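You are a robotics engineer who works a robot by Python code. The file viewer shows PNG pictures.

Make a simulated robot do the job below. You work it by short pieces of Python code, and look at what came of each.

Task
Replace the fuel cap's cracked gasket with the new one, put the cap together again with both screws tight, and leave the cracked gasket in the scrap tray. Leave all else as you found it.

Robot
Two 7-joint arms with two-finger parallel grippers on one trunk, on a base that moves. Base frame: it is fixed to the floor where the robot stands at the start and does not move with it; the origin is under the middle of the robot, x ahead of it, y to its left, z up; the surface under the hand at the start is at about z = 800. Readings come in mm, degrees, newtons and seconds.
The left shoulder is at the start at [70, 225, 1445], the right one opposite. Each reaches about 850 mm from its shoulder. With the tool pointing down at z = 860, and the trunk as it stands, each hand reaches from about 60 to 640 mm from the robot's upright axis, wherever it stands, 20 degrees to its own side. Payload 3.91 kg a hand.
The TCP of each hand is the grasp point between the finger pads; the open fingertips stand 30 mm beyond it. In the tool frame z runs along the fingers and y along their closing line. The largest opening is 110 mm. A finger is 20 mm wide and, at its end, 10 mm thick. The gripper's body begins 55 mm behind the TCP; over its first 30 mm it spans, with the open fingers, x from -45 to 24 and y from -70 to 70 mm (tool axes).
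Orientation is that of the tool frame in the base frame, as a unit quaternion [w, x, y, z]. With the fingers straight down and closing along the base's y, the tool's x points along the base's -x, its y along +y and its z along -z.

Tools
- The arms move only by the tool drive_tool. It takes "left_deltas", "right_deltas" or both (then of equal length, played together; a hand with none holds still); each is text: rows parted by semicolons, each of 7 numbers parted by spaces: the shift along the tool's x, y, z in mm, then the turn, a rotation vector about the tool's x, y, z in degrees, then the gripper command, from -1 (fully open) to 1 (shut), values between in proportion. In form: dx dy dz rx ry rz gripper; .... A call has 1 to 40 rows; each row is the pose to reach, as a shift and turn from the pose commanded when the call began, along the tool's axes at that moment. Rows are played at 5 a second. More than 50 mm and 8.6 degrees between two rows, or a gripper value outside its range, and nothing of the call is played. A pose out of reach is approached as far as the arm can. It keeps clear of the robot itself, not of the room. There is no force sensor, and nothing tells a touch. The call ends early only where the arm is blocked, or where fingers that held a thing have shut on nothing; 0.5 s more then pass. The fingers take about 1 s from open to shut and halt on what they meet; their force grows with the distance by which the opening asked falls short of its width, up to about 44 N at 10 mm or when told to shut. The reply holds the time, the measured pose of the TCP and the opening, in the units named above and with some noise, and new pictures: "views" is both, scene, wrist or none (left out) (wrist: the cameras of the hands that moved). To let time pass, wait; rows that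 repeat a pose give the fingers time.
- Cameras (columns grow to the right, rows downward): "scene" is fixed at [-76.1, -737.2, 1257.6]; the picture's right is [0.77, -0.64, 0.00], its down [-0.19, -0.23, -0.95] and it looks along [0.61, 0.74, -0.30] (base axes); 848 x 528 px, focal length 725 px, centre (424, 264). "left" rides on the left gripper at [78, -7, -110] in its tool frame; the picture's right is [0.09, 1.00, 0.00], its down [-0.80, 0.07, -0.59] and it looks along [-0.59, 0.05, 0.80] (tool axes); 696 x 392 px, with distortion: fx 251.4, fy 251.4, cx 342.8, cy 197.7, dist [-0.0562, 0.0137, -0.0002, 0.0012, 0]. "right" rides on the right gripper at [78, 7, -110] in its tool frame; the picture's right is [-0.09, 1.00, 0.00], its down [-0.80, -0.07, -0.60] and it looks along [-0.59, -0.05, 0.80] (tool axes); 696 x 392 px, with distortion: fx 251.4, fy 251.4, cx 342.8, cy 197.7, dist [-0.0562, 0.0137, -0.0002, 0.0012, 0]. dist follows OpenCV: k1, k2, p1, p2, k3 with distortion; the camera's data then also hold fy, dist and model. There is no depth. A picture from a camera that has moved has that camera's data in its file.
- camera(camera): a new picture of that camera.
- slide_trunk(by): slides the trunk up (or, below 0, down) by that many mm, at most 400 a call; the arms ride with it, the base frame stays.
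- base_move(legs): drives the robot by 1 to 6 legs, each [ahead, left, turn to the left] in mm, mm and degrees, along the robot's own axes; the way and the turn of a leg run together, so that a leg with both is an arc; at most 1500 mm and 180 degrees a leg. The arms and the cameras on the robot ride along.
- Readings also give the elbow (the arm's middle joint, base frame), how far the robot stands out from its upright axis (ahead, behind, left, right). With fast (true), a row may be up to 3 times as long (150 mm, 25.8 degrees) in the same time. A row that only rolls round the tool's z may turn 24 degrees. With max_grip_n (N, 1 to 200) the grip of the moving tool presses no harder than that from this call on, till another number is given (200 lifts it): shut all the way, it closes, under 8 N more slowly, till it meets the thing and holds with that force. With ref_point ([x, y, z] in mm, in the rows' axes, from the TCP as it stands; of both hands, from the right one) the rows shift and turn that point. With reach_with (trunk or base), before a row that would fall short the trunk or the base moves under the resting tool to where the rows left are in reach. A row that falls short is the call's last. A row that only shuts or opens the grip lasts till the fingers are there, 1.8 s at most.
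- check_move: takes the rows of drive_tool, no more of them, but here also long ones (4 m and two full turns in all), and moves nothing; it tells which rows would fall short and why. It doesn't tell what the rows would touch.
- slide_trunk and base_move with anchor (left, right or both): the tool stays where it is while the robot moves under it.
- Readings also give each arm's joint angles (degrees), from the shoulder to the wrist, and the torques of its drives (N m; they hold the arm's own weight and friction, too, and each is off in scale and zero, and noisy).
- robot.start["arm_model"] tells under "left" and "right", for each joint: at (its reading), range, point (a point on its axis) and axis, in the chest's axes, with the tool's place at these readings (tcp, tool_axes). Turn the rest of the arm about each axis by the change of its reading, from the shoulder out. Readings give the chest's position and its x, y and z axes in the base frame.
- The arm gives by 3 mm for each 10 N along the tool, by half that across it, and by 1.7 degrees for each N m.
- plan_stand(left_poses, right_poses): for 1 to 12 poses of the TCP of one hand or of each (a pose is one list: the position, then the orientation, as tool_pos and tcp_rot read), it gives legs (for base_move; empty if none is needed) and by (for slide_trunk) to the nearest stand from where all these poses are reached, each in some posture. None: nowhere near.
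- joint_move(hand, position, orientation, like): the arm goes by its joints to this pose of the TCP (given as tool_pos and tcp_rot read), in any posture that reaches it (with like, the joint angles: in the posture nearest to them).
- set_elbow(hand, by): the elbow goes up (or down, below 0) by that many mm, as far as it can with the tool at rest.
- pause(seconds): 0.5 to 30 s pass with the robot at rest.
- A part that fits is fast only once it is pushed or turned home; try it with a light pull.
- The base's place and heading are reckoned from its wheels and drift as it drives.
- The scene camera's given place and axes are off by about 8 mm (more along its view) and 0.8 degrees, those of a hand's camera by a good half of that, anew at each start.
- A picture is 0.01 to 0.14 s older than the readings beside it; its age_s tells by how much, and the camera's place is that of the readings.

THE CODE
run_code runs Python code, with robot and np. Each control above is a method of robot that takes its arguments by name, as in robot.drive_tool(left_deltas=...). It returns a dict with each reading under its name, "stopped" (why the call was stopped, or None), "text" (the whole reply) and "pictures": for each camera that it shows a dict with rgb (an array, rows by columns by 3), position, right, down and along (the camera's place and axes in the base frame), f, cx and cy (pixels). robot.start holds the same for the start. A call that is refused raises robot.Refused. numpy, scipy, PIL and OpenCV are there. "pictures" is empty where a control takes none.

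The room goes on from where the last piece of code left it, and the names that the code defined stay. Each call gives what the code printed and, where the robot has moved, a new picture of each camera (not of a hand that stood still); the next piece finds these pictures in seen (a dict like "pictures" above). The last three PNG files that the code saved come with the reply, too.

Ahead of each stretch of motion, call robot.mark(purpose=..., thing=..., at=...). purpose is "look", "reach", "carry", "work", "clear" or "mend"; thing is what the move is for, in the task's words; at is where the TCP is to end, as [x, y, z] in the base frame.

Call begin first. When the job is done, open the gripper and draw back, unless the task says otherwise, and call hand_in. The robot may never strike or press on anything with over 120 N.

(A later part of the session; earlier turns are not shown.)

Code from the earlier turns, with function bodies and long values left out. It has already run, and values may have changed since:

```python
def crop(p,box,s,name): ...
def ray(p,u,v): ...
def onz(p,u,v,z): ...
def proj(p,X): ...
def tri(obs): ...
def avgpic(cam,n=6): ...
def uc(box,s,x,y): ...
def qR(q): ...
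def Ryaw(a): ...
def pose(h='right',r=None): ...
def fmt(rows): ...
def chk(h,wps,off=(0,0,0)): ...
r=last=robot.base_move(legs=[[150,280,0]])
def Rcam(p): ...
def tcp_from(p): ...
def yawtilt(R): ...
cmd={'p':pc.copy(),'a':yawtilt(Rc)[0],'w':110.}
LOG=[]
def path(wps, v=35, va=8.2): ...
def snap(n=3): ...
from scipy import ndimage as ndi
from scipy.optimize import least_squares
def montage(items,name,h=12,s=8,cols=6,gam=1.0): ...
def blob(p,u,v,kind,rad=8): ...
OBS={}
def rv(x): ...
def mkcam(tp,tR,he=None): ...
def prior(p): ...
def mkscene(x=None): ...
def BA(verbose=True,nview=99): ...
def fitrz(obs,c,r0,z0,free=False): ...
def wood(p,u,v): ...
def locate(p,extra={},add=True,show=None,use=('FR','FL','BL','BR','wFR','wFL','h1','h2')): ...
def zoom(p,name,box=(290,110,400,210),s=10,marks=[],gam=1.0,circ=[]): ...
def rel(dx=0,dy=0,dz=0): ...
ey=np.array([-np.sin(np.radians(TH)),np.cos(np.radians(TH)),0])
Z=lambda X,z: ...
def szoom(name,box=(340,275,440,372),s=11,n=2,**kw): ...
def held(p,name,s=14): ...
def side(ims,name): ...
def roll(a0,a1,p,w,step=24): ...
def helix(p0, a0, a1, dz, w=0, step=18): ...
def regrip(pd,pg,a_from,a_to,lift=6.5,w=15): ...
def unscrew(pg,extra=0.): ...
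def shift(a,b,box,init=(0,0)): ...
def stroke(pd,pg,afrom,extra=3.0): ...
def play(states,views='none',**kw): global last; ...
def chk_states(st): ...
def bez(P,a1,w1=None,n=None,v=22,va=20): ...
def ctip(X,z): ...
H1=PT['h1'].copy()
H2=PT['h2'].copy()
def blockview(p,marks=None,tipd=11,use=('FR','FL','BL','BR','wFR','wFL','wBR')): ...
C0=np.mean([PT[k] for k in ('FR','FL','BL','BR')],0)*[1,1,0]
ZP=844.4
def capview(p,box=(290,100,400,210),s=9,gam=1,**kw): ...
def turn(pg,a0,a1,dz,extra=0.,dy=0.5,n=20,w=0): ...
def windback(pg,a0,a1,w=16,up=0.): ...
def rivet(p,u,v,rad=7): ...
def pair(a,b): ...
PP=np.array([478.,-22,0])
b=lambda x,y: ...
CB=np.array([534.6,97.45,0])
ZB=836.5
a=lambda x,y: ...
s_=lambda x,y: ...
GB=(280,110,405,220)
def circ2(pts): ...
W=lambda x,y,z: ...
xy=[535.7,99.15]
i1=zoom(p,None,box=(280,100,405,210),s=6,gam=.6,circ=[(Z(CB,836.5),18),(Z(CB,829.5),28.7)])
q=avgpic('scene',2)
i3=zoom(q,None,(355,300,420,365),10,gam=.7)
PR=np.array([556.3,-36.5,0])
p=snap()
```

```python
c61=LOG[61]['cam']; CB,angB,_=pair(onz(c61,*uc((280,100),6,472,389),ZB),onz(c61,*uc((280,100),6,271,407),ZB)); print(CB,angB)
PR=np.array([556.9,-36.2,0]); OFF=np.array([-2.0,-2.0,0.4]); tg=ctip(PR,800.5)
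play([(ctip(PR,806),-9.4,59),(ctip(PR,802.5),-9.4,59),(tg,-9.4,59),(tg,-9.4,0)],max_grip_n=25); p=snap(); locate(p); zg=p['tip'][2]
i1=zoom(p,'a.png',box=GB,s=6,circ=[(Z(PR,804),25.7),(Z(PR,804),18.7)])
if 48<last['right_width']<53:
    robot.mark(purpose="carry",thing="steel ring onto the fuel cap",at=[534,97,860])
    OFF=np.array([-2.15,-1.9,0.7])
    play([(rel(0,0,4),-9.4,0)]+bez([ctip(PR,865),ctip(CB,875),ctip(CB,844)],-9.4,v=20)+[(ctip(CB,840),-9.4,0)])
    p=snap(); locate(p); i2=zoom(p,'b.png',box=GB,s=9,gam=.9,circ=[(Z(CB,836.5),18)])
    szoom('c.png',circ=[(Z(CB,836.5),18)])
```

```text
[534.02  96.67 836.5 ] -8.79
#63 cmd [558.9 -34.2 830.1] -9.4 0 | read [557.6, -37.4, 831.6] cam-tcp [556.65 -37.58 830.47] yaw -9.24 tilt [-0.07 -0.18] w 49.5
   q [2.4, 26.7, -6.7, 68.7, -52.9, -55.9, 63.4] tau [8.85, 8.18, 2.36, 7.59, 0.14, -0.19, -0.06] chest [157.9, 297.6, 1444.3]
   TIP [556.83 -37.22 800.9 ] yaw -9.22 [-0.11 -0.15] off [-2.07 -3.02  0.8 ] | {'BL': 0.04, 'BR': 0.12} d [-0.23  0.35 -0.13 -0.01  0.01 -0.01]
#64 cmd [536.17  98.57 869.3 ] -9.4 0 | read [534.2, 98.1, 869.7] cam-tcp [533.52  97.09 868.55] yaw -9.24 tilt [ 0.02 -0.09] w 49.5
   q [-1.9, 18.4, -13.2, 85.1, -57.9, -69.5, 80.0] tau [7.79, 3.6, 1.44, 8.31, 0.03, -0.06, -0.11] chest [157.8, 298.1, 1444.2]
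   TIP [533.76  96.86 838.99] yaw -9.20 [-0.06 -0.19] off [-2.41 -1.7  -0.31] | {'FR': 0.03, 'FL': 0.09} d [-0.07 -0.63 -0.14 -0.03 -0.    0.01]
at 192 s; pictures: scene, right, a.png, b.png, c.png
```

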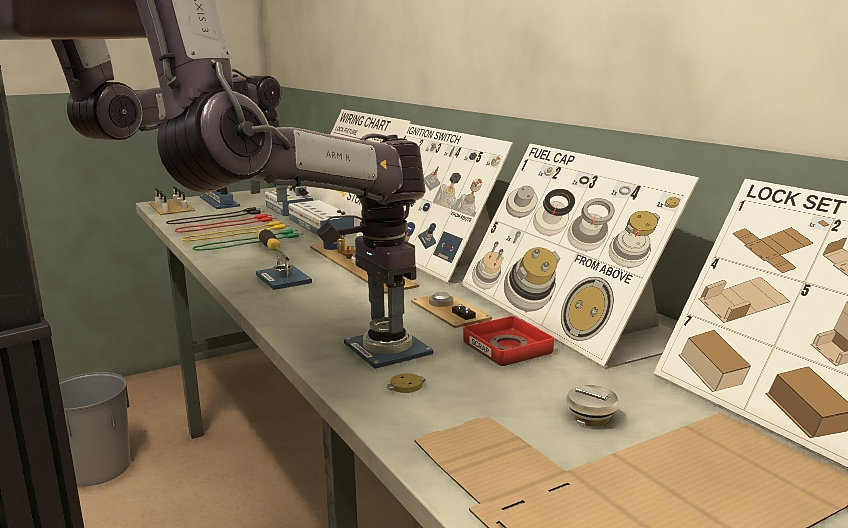

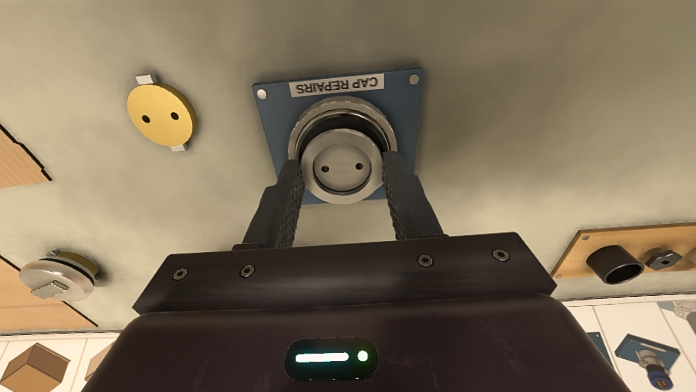

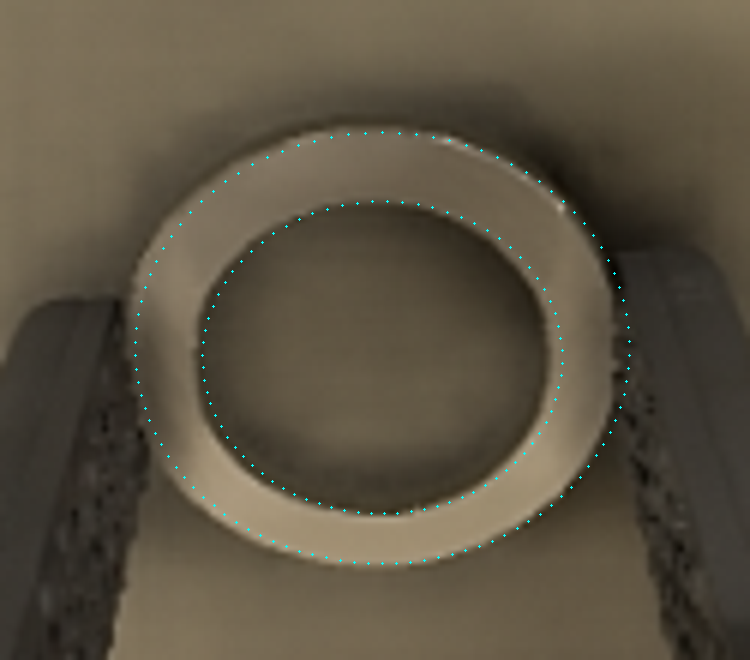

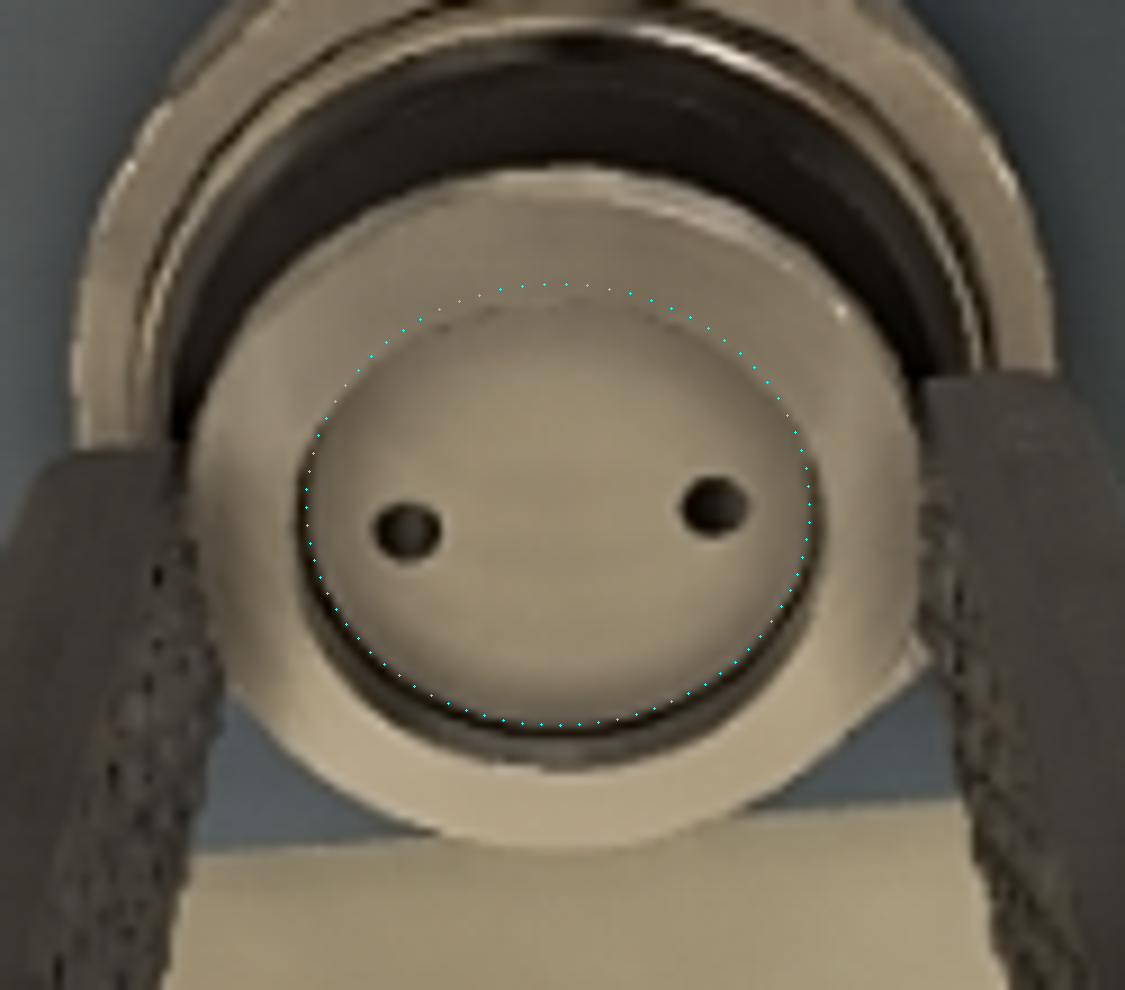

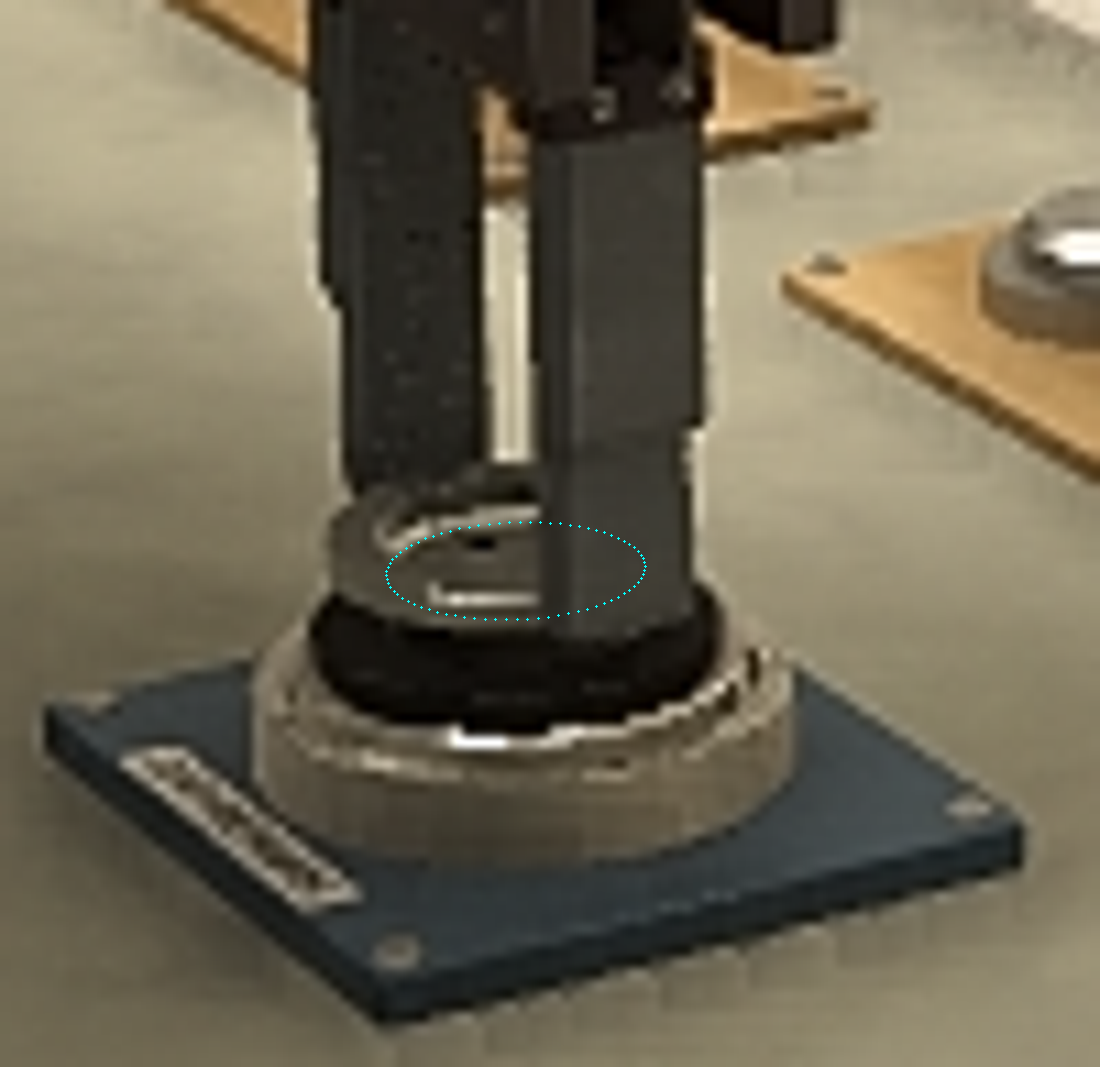

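```python
zt=p['tip'][2]+3.1
print(circ2([W(560,300,zt),W(560,772,zt),W(294,530,zt),W(827,530,zt)]),pair(W(715,506,ZB),W(407,532,ZB)))
xy=[536.3,98.6]
play([(np.array(xy+[z]),-9.4,0) for z in (868.2,867,865.8,864.6)]); p=snap(); locate(p)
i1=zoom(p,None,box=GB,s=6,gam=.8,circ=[(Z(CB,836.5),18)])
q=avgpic('scene',2); q['cam']=mkscene(); i3=zoom(q,None,(355,300,420,365),10,gam=.7,circ=[(Z(CB,ZB),18)]); side([i1,i3],'a.png')
```

```text
(array([533.58,  96.99,  18.67]), array([ 0.2 ,  0.16, -0.18, -0.18])) (array([534.06,  96.84, 836.5 ]), -8.94, 22.17)
#65 cmd [536.3  98.6 864.6] -9.4 0 | read [533.5, 97.1, 865.2] cam-tcp [534.51  97.11 864.92] yaw -9.39 tilt [ 0.04 -0.18] w 49.5
   q [-1.7, 18.8, -14.1, 84.5, -56.5, -68.8, 79.5] tau [7.49, 4.01, 1.1, 8.41, -0.01, 0.0, -0.11] chest [158.0, 298.1, 1445.3]
   TIP [534.2   97.12 835.05] yaw -9.23 [ 0.02 -0.21] off [-2.1  -1.48  0.45] | {'FR': 0.1, 'FL': 0.07} d [ 0.18  0.12 -0.01  0.   -0.01  0.05]
at 193 s; pictures: scene, right, a.png
```

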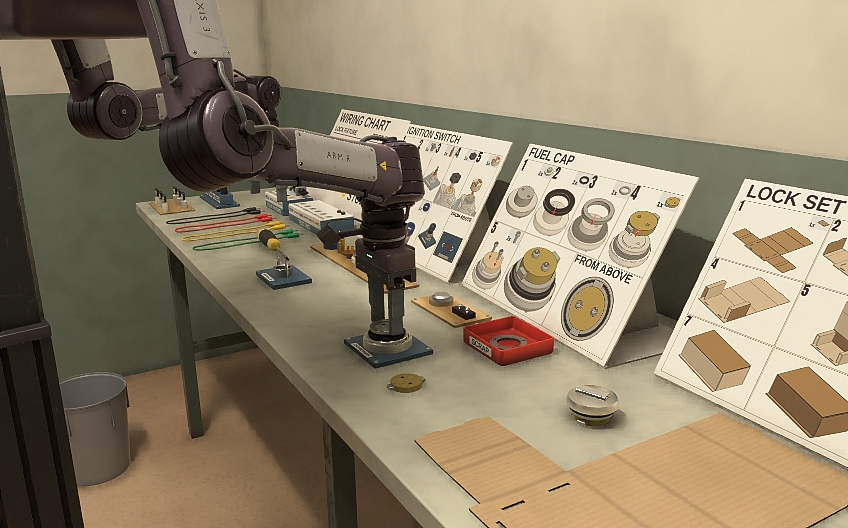

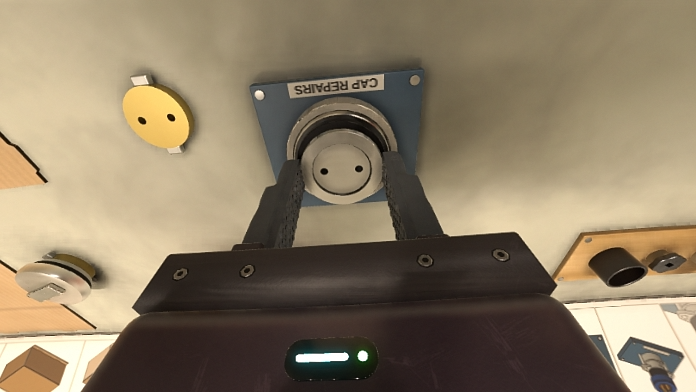

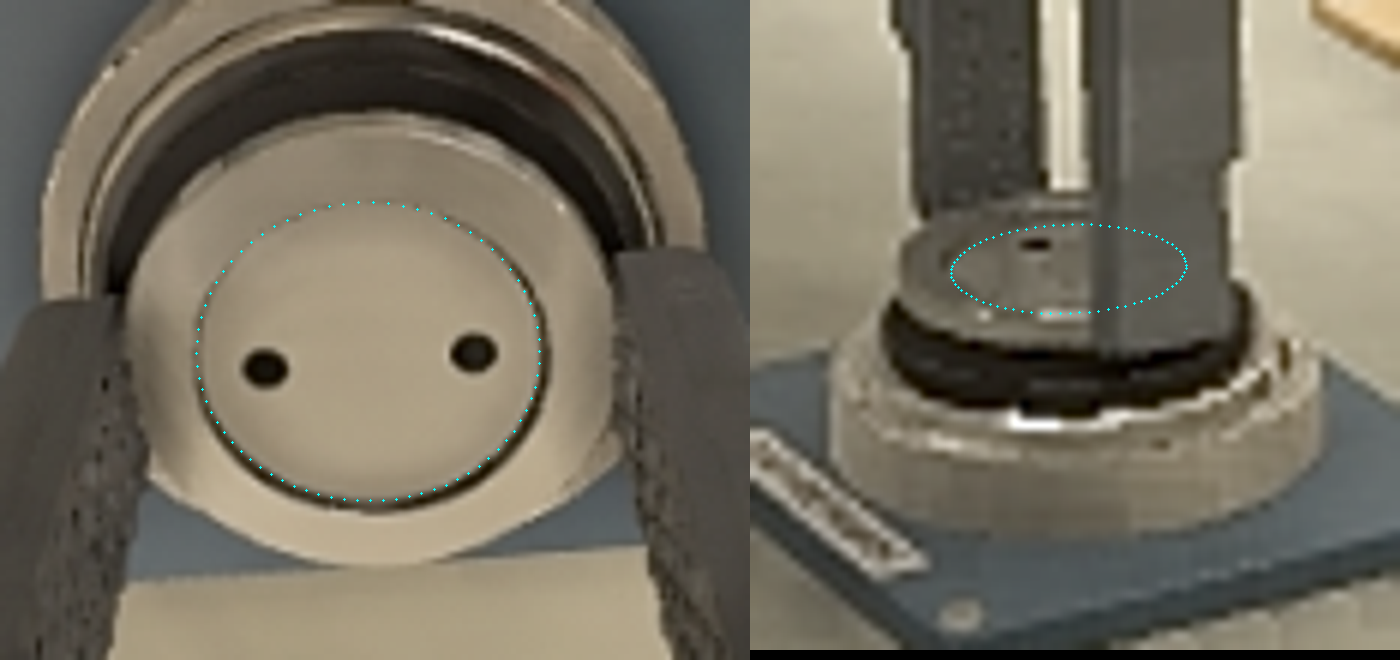

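```python
play([(np.array(xy+[z]),-9.4,0) for z in (862.5,860.5,859,857.8)]); p=snap(); locate(p)
i1=zoom(p,None,box=GB,s=6,gam=.8,circ=[(Z(CB,836.5),18)])
q=avgpic('scene',2); q['cam']=mkscene(); i3=zoom(q,None,(355,300,420,365),10,gam=.7,circ=[(Z(CB,ZB),18)]); side([i1,i3],'a.png')
```

```text
#66 cmd [536.3  98.6 857.8] -9.4 0 | read [534.8, 96.8, 860.0] cam-tcp [533.57  96.94 859.98] yaw -9.22 tilt [-0.11 -0.08] w 49.5
   q [-1.3, 19.2, -14.9, 83.4, -55.4, -67.7, 78.7] tau [7.19, 3.61, 1.62, 5.46, 0.36, -0.09, -0.12] chest [157.5, 297.5, 1444.5]
   TIP [534.16  96.65 830.1 ] yaw -9.14 [-0.12 -0.05] off [-2.14 -1.95  2.3 ] | {'FR': 0.05, 'FL': 0.02} d [ 0.04 -0.19  0.11 -0.01  0.    0.  ]
at 194 s; pictures: scene, right, a.png
```

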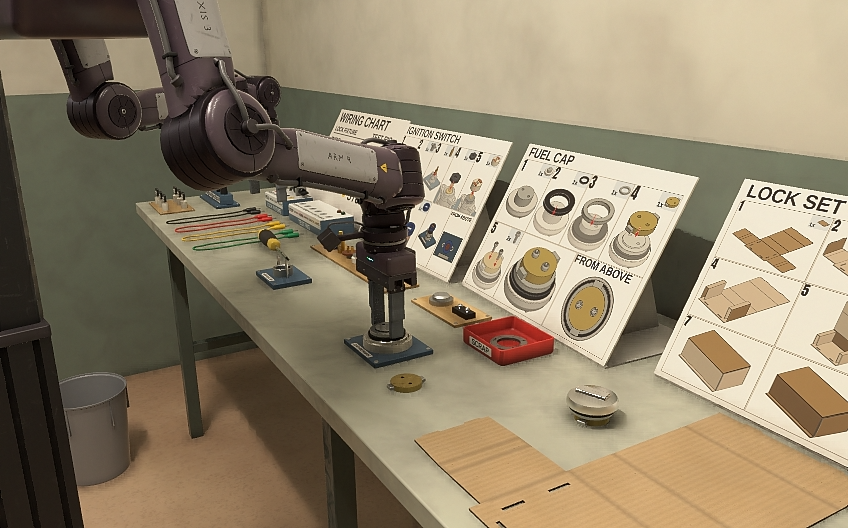

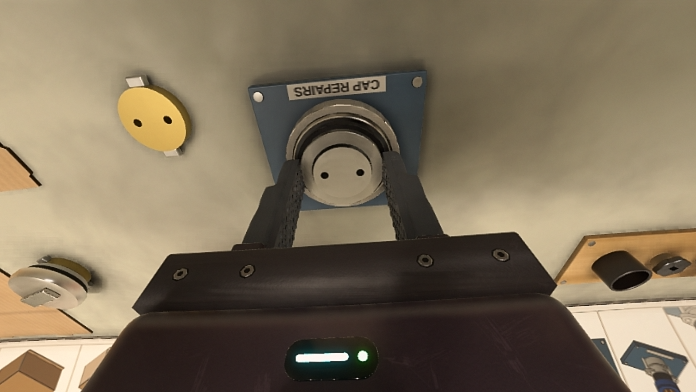

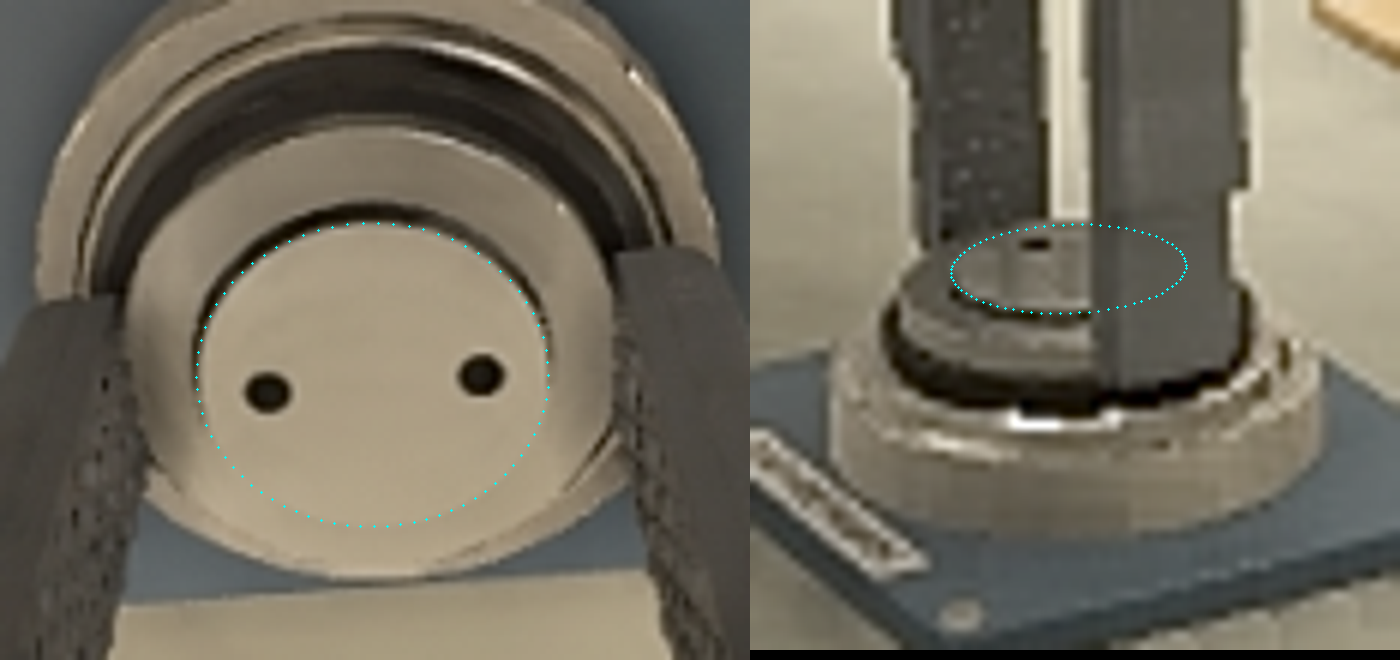

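```python
def holes(p,X1,X2,rad=6.5):
    # centres of two dark holes near the projections of X1, X2, from their outline
    out=[]; c=p['cam']; g=ndi.gaussian_filter(p['rgb'].astype(float)@[.3,.59,.11],.5)
    for X in (X1,X2):
        u,v=proj(c,X)[0]
        yy,xx=np.mgrid[int(v)-7:int(v)+8,int(u)-7:int(u)+8]; L=g[yy,xx]; m=L<(L.min()+np.percentile(L,75))/2; u,v=xx[m].mean(),yy[m].mean()
        for it in range(2):
            E=[]
            for t in np.linspace(0,2*np.pi,24,endpoint=False):
                rr=np.arange(2.2,rad,.05); f=ndi.map_coordinates(g,[v+rr*np.sin(t),u+rr*np.cos(t)],order=3); k=np.argmax(np.gradient(f))
                E.append(onz(c,u+rr[k]*np.cos(t),v+rr[k]*np.sin(t),X[2]))
            E=np.array(E)[:,:2]; s=least_squares(lambda x:np.linalg.norm(E-x[:2],axis=1)-x[2],[*E.mean(0),2.6],loss='soft_l1',f_scale=.1)
            u,v=proj(c,[*s.x[:2],X[2]])[0]
        out.append(np.array([*s.x[:2],X[2]])); print('   hole',s.x,'rms %.2f'%np.std(s.fun))
    print('   pair',pair(*out)); return out
robot.mark(purpose="clear",thing="steel ring on the fuel cap",at=[534,97,873])
play([(rel(0,0,1.2),-9.4,0),(rel(0,0,1.2),-9.4,64),(rel(0,0,6),-9.4,64),(rel(0,0,15),-9.4,64)])
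p=snap(3); locate(p); zoom(p,'a.png',box=(280,100,405,210),s=7,gam=.8,circ=[(Z(CB,836.5),18)])
BH=holes(p,Z(CB+11*ey,ZB),Z(CB-11*ey,ZB)); CB,angB,_=pair(*BH)
PH=holes(p,Z(PP+11*ey,807.9),Z(PP-11*ey,807.9)); PP,angP,_=pair(*PH)
robot.mark(purpose="reach",thing="brass plate",at=[478,-22,831])
OFF=np.array([-2.1,-2.1,0.7])
play(bez([ctip(CB,868)+[-6,-15,0],ctip(PP,865),ctip(PP,814)],-9.4,60,v=22)); p=snap(); locate(p)
PH=holes(p,Z(PP+11*ey,807.9),Z(PP-11*ey,807.9))
zoom(p,'b.png',box=GB,s=7,circ=[(Z(PP,807.9),22)],marks=PH)
```

```text
#67 cmd [536.3  98.6 872.8] -9.4 64 | read [534.6, 96.7, 873.3] cam-tcp [532.07  96.77 872.59] yaw -9.18 tilt [-0.07  0.07] w 64.6
   q [-2.2, 17.8, -12.0, 85.8, -59.3, -70.3, 80.2] tau [8.64, 2.33, 1.02, 8.05, 0.05, -0.1, -0.08] chest [158.3, 298.7, 1444.0]
   TIP [533.    96.61 842.71] yaw -9.06 [-0.1   0.01] off [-3.3  -1.99 -0.09] | {'FR': 0.06, 'FL': 0.13} d [-0.28 -0.13 -0.24 -0.02  0.01  0.06]
   hole [535.85 107.71   2.41] rms 0.04
   hole [532.28  86.02   2.36] rms 0.06
   pair (array([534.07,  96.86, 836.5 ]), -9.34, 21.98)
   hole [480.44  -9.91   2.69] rms 0.10
   hole [476.64 -31.49   2.73] rms 0.08
   pair (array([478.54, -20.7 , 807.9 ]), -9.99, 21.91)
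#68 cmd [480.64 -18.6  843.3 ] -9.4 60 | read [479.8, -21.9, 842.7] cam-tcp [479.   -20.58 843.41] yaw -9.23 tilt [-0.2   0.07] w 61.5
   q [-13.5, 29.2, -3.8, 85.9, -54.7, -55.8, 70.3] tau [4.71, 8.42, 2.49, 6.95, 0.06, -0.1, -0.04] chest [157.5, 297.3, 1446.6]
   TIP [479.39 -21.08 813.08] yaw -9.11 [ 0.21 -0.02] off [-1.25 -2.48 -0.22] | {'FR': 0.15, 'FL': 0.21, 'h2': 0.21} d [-0.13  0.17  0.03 -0.06 -0.37  0.03]
   hole [480.32 -10.53   2.77] rms 0.08
   hole [476.43 -32.22   2.74] rms 0.06
   pair (array([478.37, -21.37, 807.9 ]), -10.16, 22.03)
at 197 s; pictures: scene, right, a.png, b.png
```

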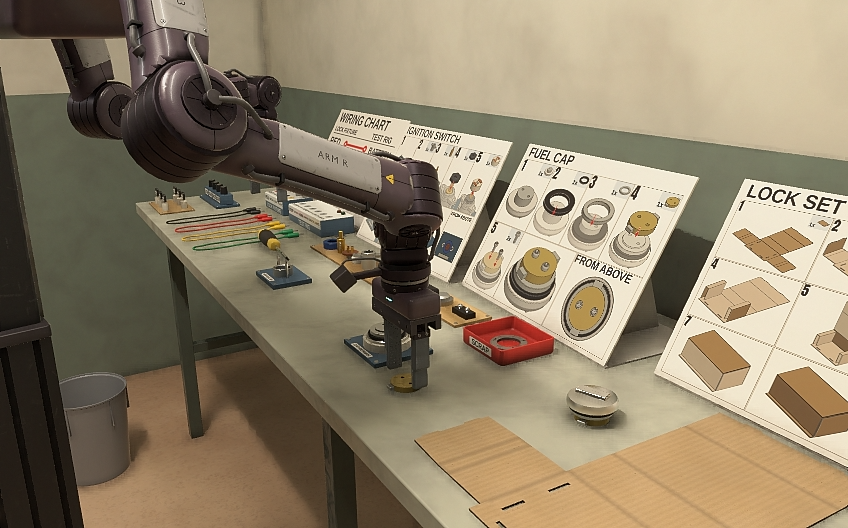

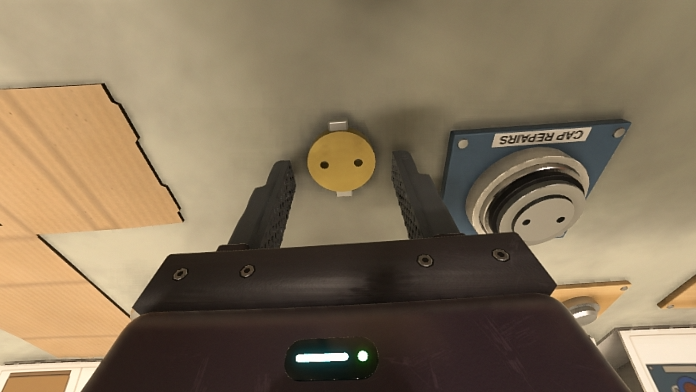

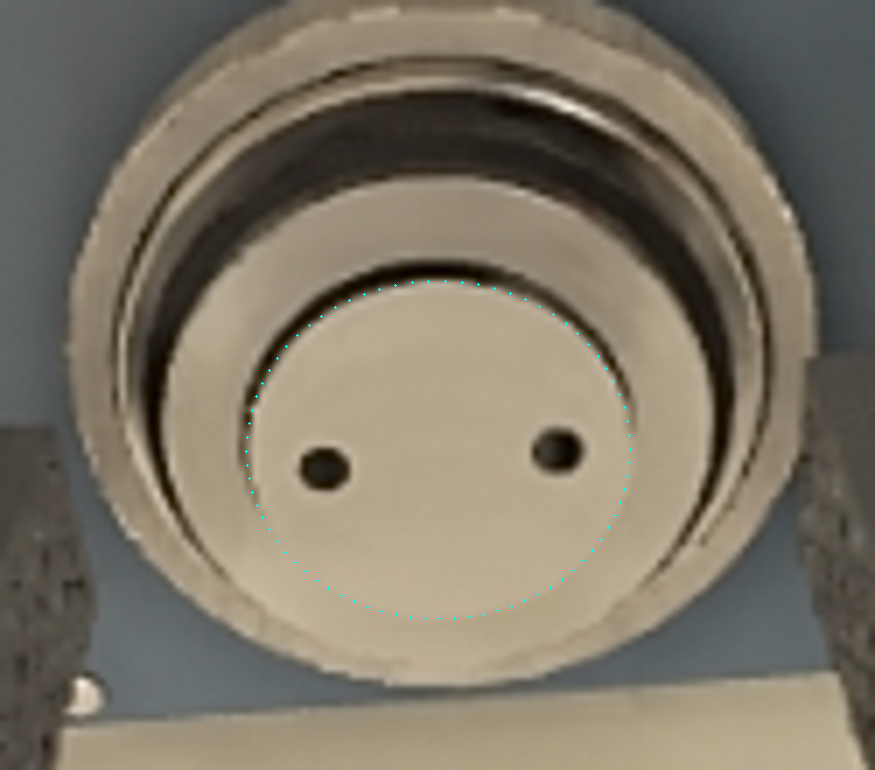

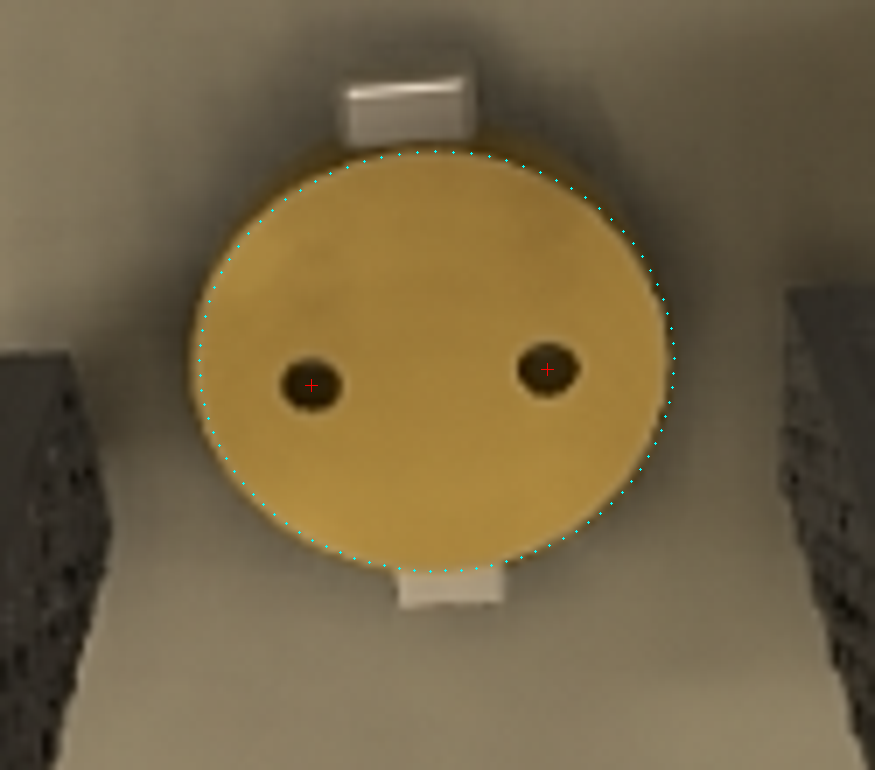

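```python
for k in list(OBS):
    if (k[1]=='h1' and k[0]>23) or (k[1]=='h2' and k[0]>39): OBS.pop(k)
locate.__defaults__=({},True,None,('FR','FL','BL','BR','wFR','wFL','sw1'))
PP=np.array([478.3,-21.6,0]); tg=ctip(PP,801.4)
play([(ctip(PP,808),-9.4,53),(ctip(PP,803.5),-9.4,53),(tg,-9.4,53),(tg,-9.4,0)],max_grip_n=25); p=snap(); locate(p); zg=p['tip'][2]
PH=holes(p,Z(PP+11*ey,807.9),Z(PP-11*ey,807.9)); PHt=[p['bR'].T@(h-p['bp']) for h in PH]; print('in tool',PHt)
dang=pair(*PH)[1]-yawtilt(p['bR'])[0]; dpos=(pair(*PH)[0]-p['tip'])*[1,1,0]; print(dang,dpos)
if 40<last['right_width']<46:
    robot.mark(purpose="carry",thing="brass plate onto the fuel cap",at=[534,97,868])
    OFF=np.array([-2.25,-1.85,0.5]); ya=angB-dang-0.22; zc=ZB+(zg-799.9)
    play([(rel(0,0,4),-9.4,0)]+bez([ctip(PP,865),ctip(CB,875),ctip(CB-dpos,zc+6)],ya,v=20)+[(ctip(CB-dpos,zc+2.2),ya,0)])
    p=snap(); locate(p); PH=holes(p,*[p['bp']+p['bR']@h for h in PHt]); print('err',PH[0]-BH[0],PH[1]-BH[1])
    zoom(p,'b.png',box=GB,s=7,gam=.9,circ=[(Z(CB,836.5),18)],marks=PH)
    szoom('c.png',circ=[(Z(CB,836.5),22)])
```

```text
#69 cmd [480.4 -19.5 830.7] -9.4 0 | read [478.1, -21.4, 831.8] cam-tcp [477.75 -22.3  831.11] yaw -9.17 tilt [-0.29  0.02] w 43.2
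   q [-13.0, 29.4, -5.5, 83.7, -51.6, -54.6, 68.3] tau [4.78, 7.93, 2.83, 6.93, -0.18, -0.05, -0.04] chest [157.4, 297.2, 1446.6]
   TIP [477.94 -21.76 801.36] yaw -9.17 [-0.27 -0.14] off [-2.46 -2.26  0.66] | {'FR': 0.14, 'FL': 0.1} d [ 0.16  0.16 -0.1  -0.1   0.01  0.  ]
   hole [479.84 -10.9    2.73] rms 0.07
   hole [476.1  -32.73   2.74] rms 0.06
   pair (array([477.97, -21.82, 807.9 ]), -9.72, 22.14)
in tool [array([-0.11, 11.  , 23.42]), array([  0.1 , -11.14,  23.49])]
-0.5458030668867462 [ 0.03 -0.05  0.  ]
#70 cmd [536.29  98.77 869.66] -9.0 0 | read [534.7, 95.9, 869.8] cam-tcp [533.9   97.07 870.21] yaw -9.22 tilt [-0.31 -0.06] w 43.2
   q [-1.7, 18.0, -12.6, 84.9, -58.5, -69.9, 80.0] tau [8.16, 3.26, 1.23, 8.41, -0.05, 0.01, -0.09] chest [157.8, 297.8, 1446.6]
   TIP [534.48  95.88 840.23] yaw -9.16 [-0.09 -0.09] off [-1.81 -2.89  0.57] | {'FR': 0.13, 'FL': 0.16, 'sw1': 0.14} d [ 0.23 -0.56  0.22  0.05 -0.19  0.04]
   hole [536.35 106.71   2.7 ] rms 0.07
   hole [532.54  84.92   2.72] rms 0.05
   pair (array([534.44,  95.82, 846.77]), -9.9, 22.12)
err [ 0.5  -1.   10.29] [ 0.26 -1.09 10.25]
at 202 s; pictures: scene, right, b.png, c.png
```

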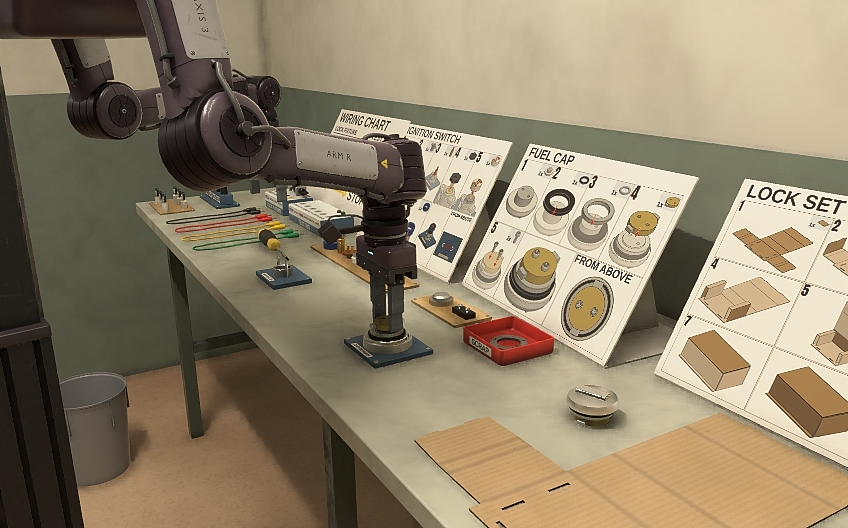

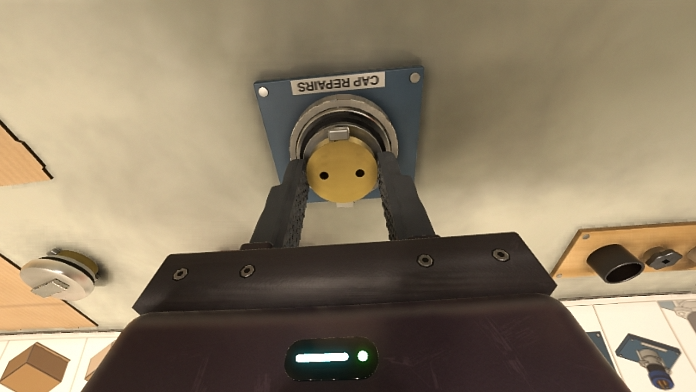

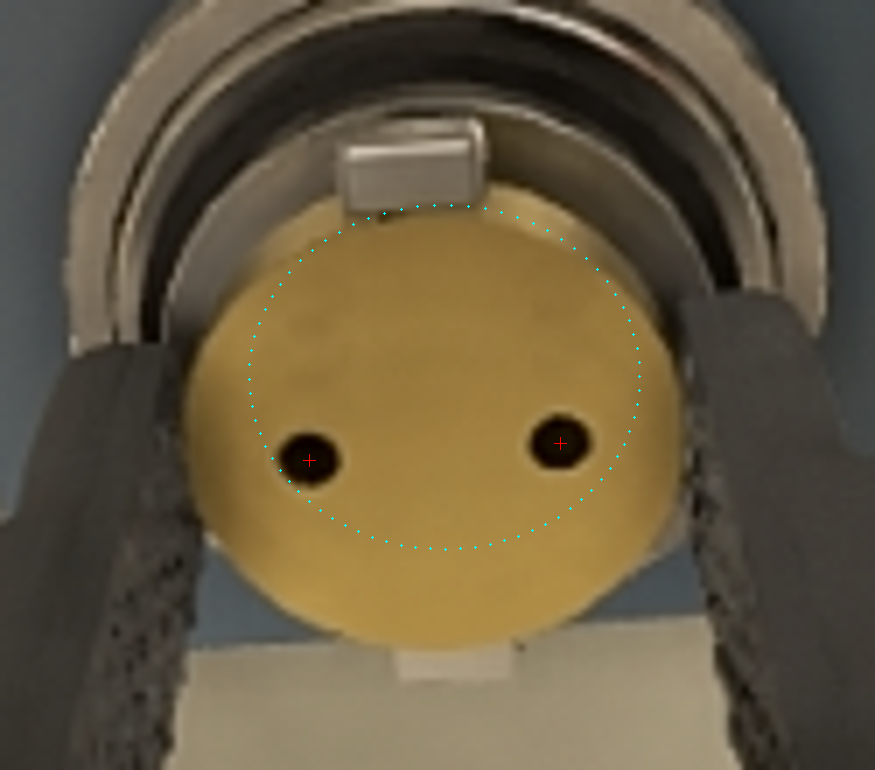

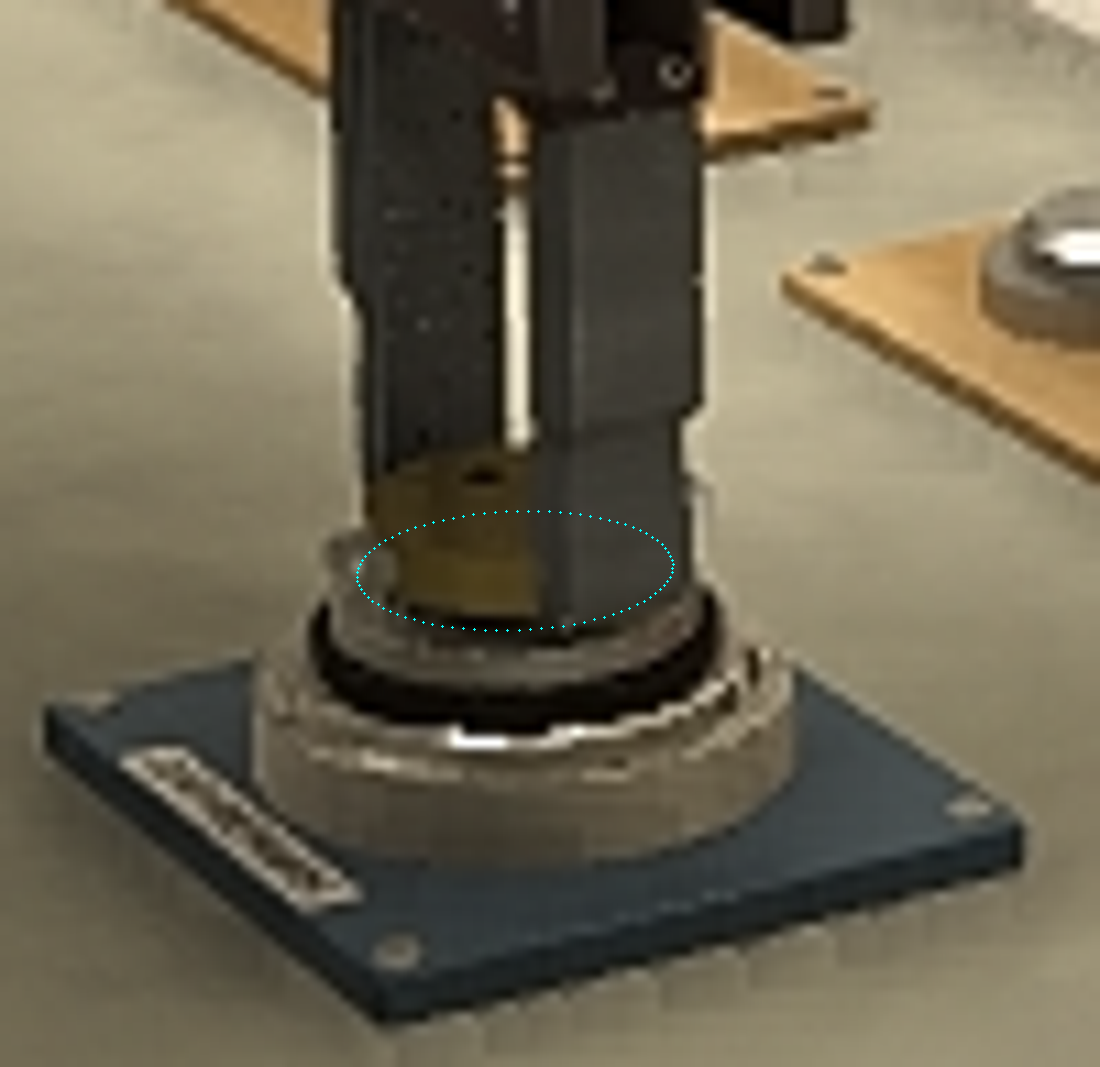

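```python
locate.__defaults__=({},True,None,('FR','FL','BL','BR','wFR','wFL'))
ya=-8.7; xy=[536.2,98.95]
def plateerr():
    global p,PH
    p=snap(); locate(p); PH=holes(p,*[p['bp']+p['bR']@h for h in PHt]); print('err',PH[0]-BH[0],PH[1]-BH[1])
    zoom(p,'b.png',box=(280,95,405,220),s=8,gam=.8,circ=[(Z(CB,844.4),22),(Z(CB,825.3),32),(Z(C0,820.7),38)],marks=PH)
play([(np.array(xy+[868.6]),ya,0),(np.array(xy+[867.4]),ya,0)]); plateerr()
```

```text
#71 cmd [536.2   98.95 867.4 ] -8.7 0 | read [534.6, 97.9, 868.4] cam-tcp [533.51  97.9  868.93] yaw -8.66 tilt [-0.29 -0.07] w 43.2
   q [-1.6, 18.3, -13.3, 84.6, -58.0, -69.5, 79.5] tau [8.58, 3.86, 1.34, 8.17, 0.08, -0.04, -0.14] chest [158.7, 298.7, 1446.0]
   TIP [533.85  97.5  837.91] yaw -8.61 [-0.36 -0.1 ] off [-2.35 -1.45  0.51] | {'FR': 0.11, 'FL': 0.21} d [-0.02 -0.35 -0.75 -0.03 -0.02  0.03]
   hole [535.65 108.34   2.68] rms 0.07
   hole [532.05  86.52   2.7 ] rms 0.06
   pair (array([533.85,  97.43, 844.46]), -9.36, 22.11)
err [-0.2   0.63  7.96] [-0.23  0.51  7.95]
at 202 s; pictures: scene, b.png
```

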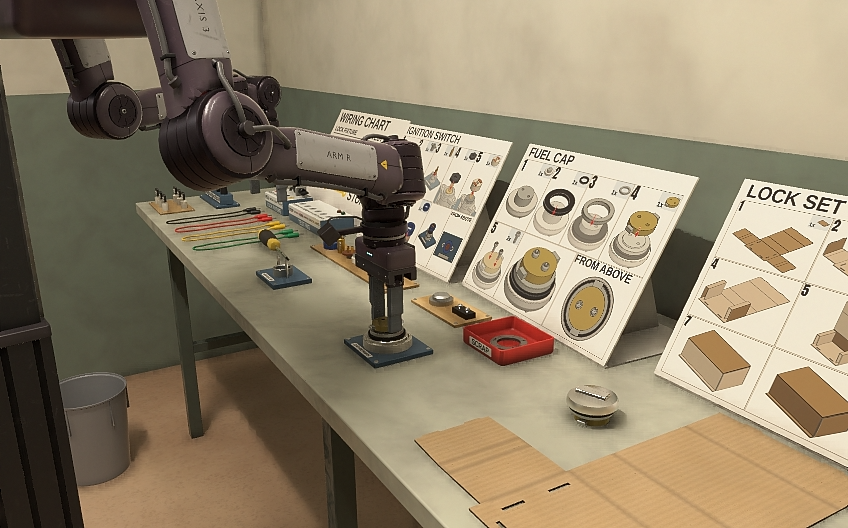

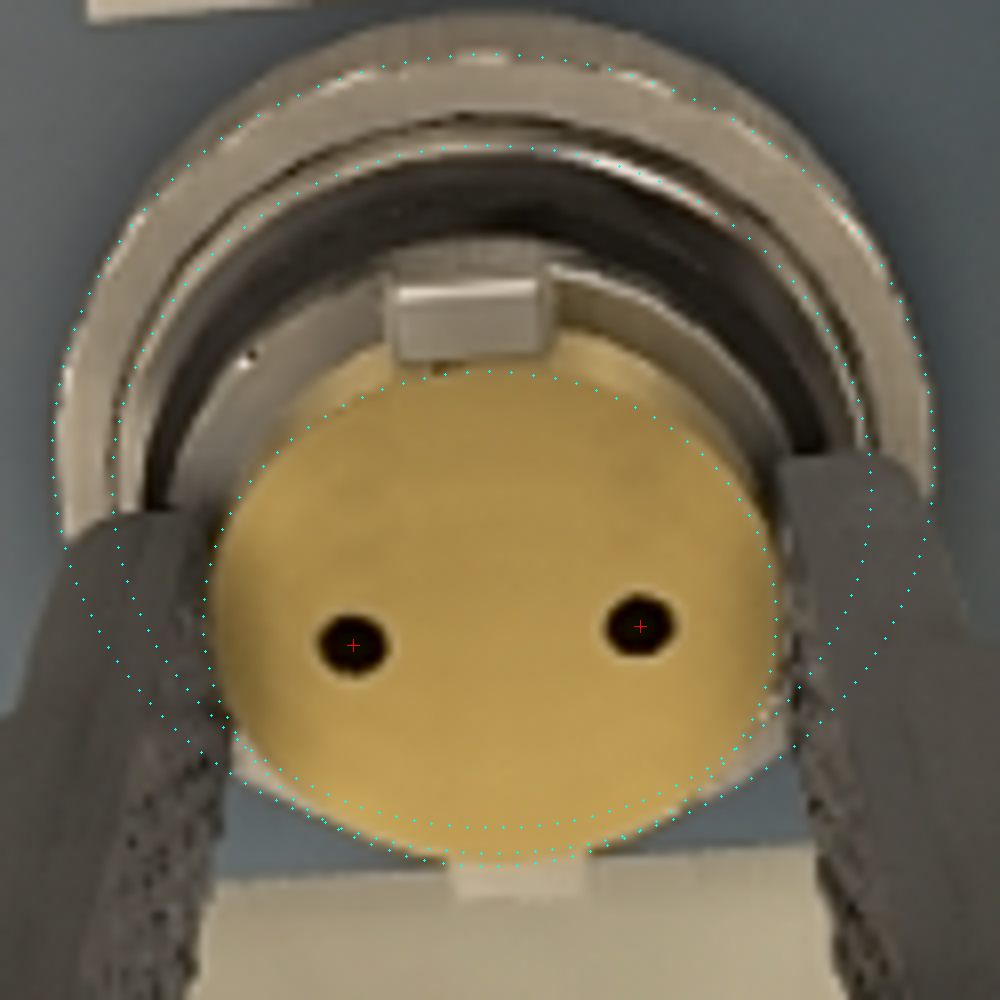

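```python
robot.mark(purpose="clear",thing="brass plate on the fuel cap",at=[534,97,885])
pd=np.array([536.25,98.7,867.2])
play([(pd,ya,0),(pd,ya,56),(pd+[0,0,6],ya,56),(pd+[0,0,16],ya,56)])
p=snap(); locate(p); PH=holes(p,Z(BH[0],ZP),Z(BH[1],ZP)); print('err',PH[0]-BH[0],PH[1]-BH[1])
zoom(p,'b.png',box=(280,85,405,210),s=8,gam=.8,circ=[(Z(CB,844.4),22)],marks=PH)
```

```text
#72 cmd [536.25  98.7  883.2 ] -8.7 56 | read [534.3, 98.2, 883.8] cam-tcp [534.45  98.52 884.21] yaw -8.70 tilt [-0.32 -0.09] w 56.2
   q [-2.1, 16.0, -9.4, 86.8, -63.2, -72.8, 81.3] tau [8.39, 2.41, 0.72, 7.78, 0.0, -0.14, -0.06] chest [158.5, 298.9, 1446.0]
   TIP [534.4   97.84 853.84] yaw -8.60 [-0.36 -0.13] off [-1.85 -0.86  0.64] | {'FR': 0.09, 'FL': 0.14} d [ 0.21 -0.46 -0.16 -0.04 -0.03  0.05]
   hole [535.79 108.06   2.7 ] rms 0.06
   hole [532.27  86.22   2.69] rms 0.07
   pair (array([534.03,  97.14, 844.4 ]), -9.15, 22.13)
err [-0.06  0.36  7.9 ] [-0.01  0.2   7.9 ]
at 204 s; pictures: scene, right, b.png
```

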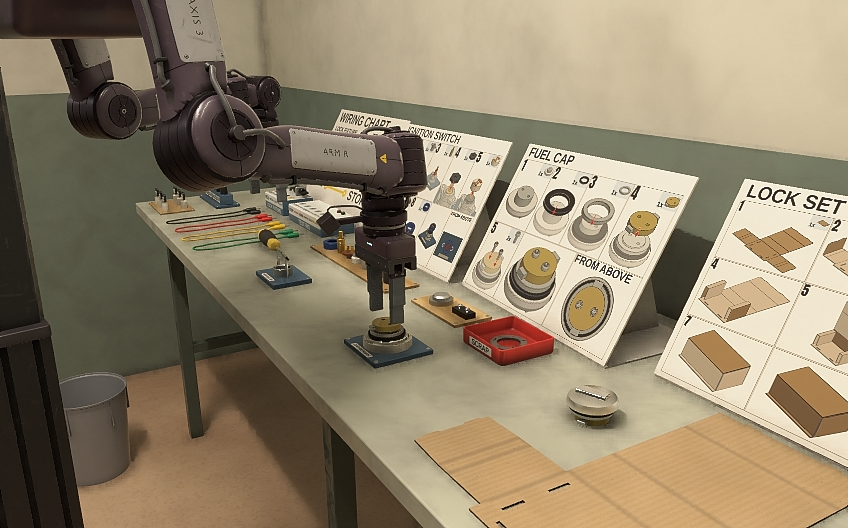

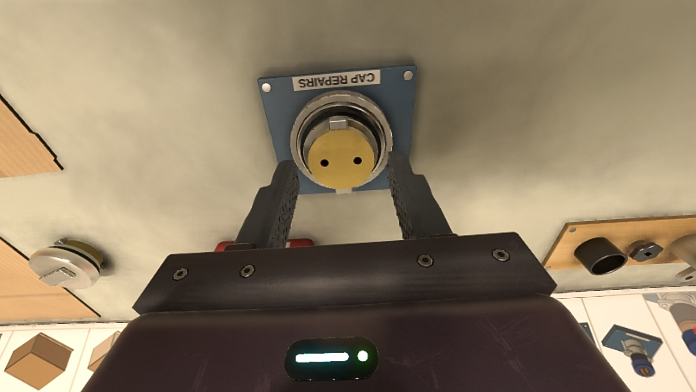

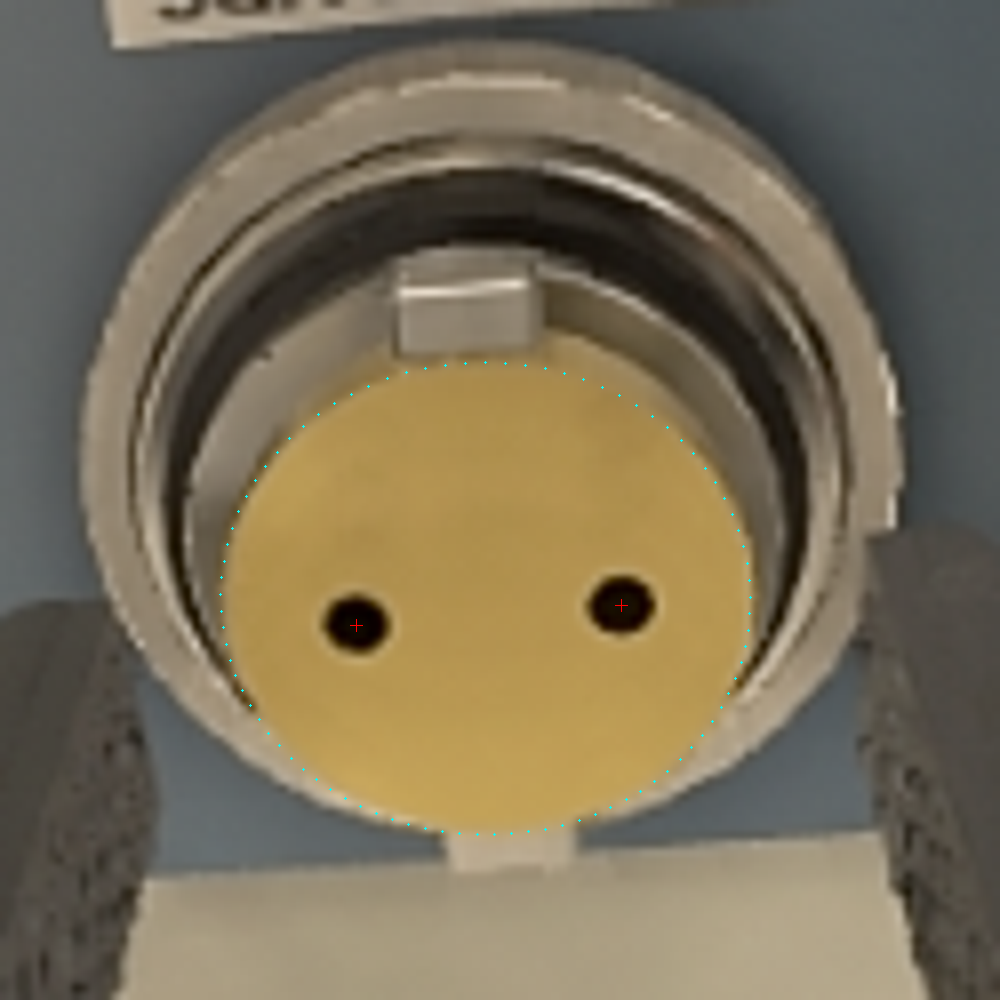

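```python
robot.mark(purpose="reach",thing="first screw in the parking block",at=[708,104,846])
OFFB=np.array([-2.0,-2.05,0.0]); OFF=OFFB
st=bez([ctip(CB,878)+[25,0,0],ctip(H2,880),ctip(H2,826)],80.6,16,va=8.58)
t=chk_states(st); print(t)
if 'every' in t:
    play(st,max_grip_n=200); p=snap(); blockview(p,marks=[H1,H2,H1+[0,0,4.5],H2+[0,0,4.5]],tipd=0)
    side([zoom(LOG[55],None,box=(535,150,615,200),s=9,gam=.6,marks=[H1,H2,H1+[0,0,4.5],H2+[0,0,4.5]]),zoom(LOG[56],None,box=(200,140,275,190),s=9,gam=.6,marks=[H1,H2,H1+[0,0,4.5],H2+[0,0,4.5]])],'b.png')
```

```text
every row is in reach
#73 cmd [710.19 105.62 856.  ] 80.6 16 | read [707.1, 104.8, 858.0] cam-tcp [706.69 104.6  856.44] yaw 80.65 tilt [-0.05 -0.34] w 15.3
   q [43.3, 12.2, -44.3, 29.8, -53.7, -43.5, -7.3] tau [18.13, 1.6, 1.79, 5.76, -0.08, -0.12, -0.02] chest [159.2, 298.5, 1444.2]
   TIP [707.5  104.21 826.57] yaw 80.69 [-0.06 -0.25] off [-2.69 -1.42  0.57] | {'FL': 0.08, 'BL': 0.27, 'wFR': 0.38, 'wBR': 0.21} d [ 0.63 -0.37 -0.65  0.    0.03 -0.01]
at 207 s; pictures: scene, right, a.png, b.png
```

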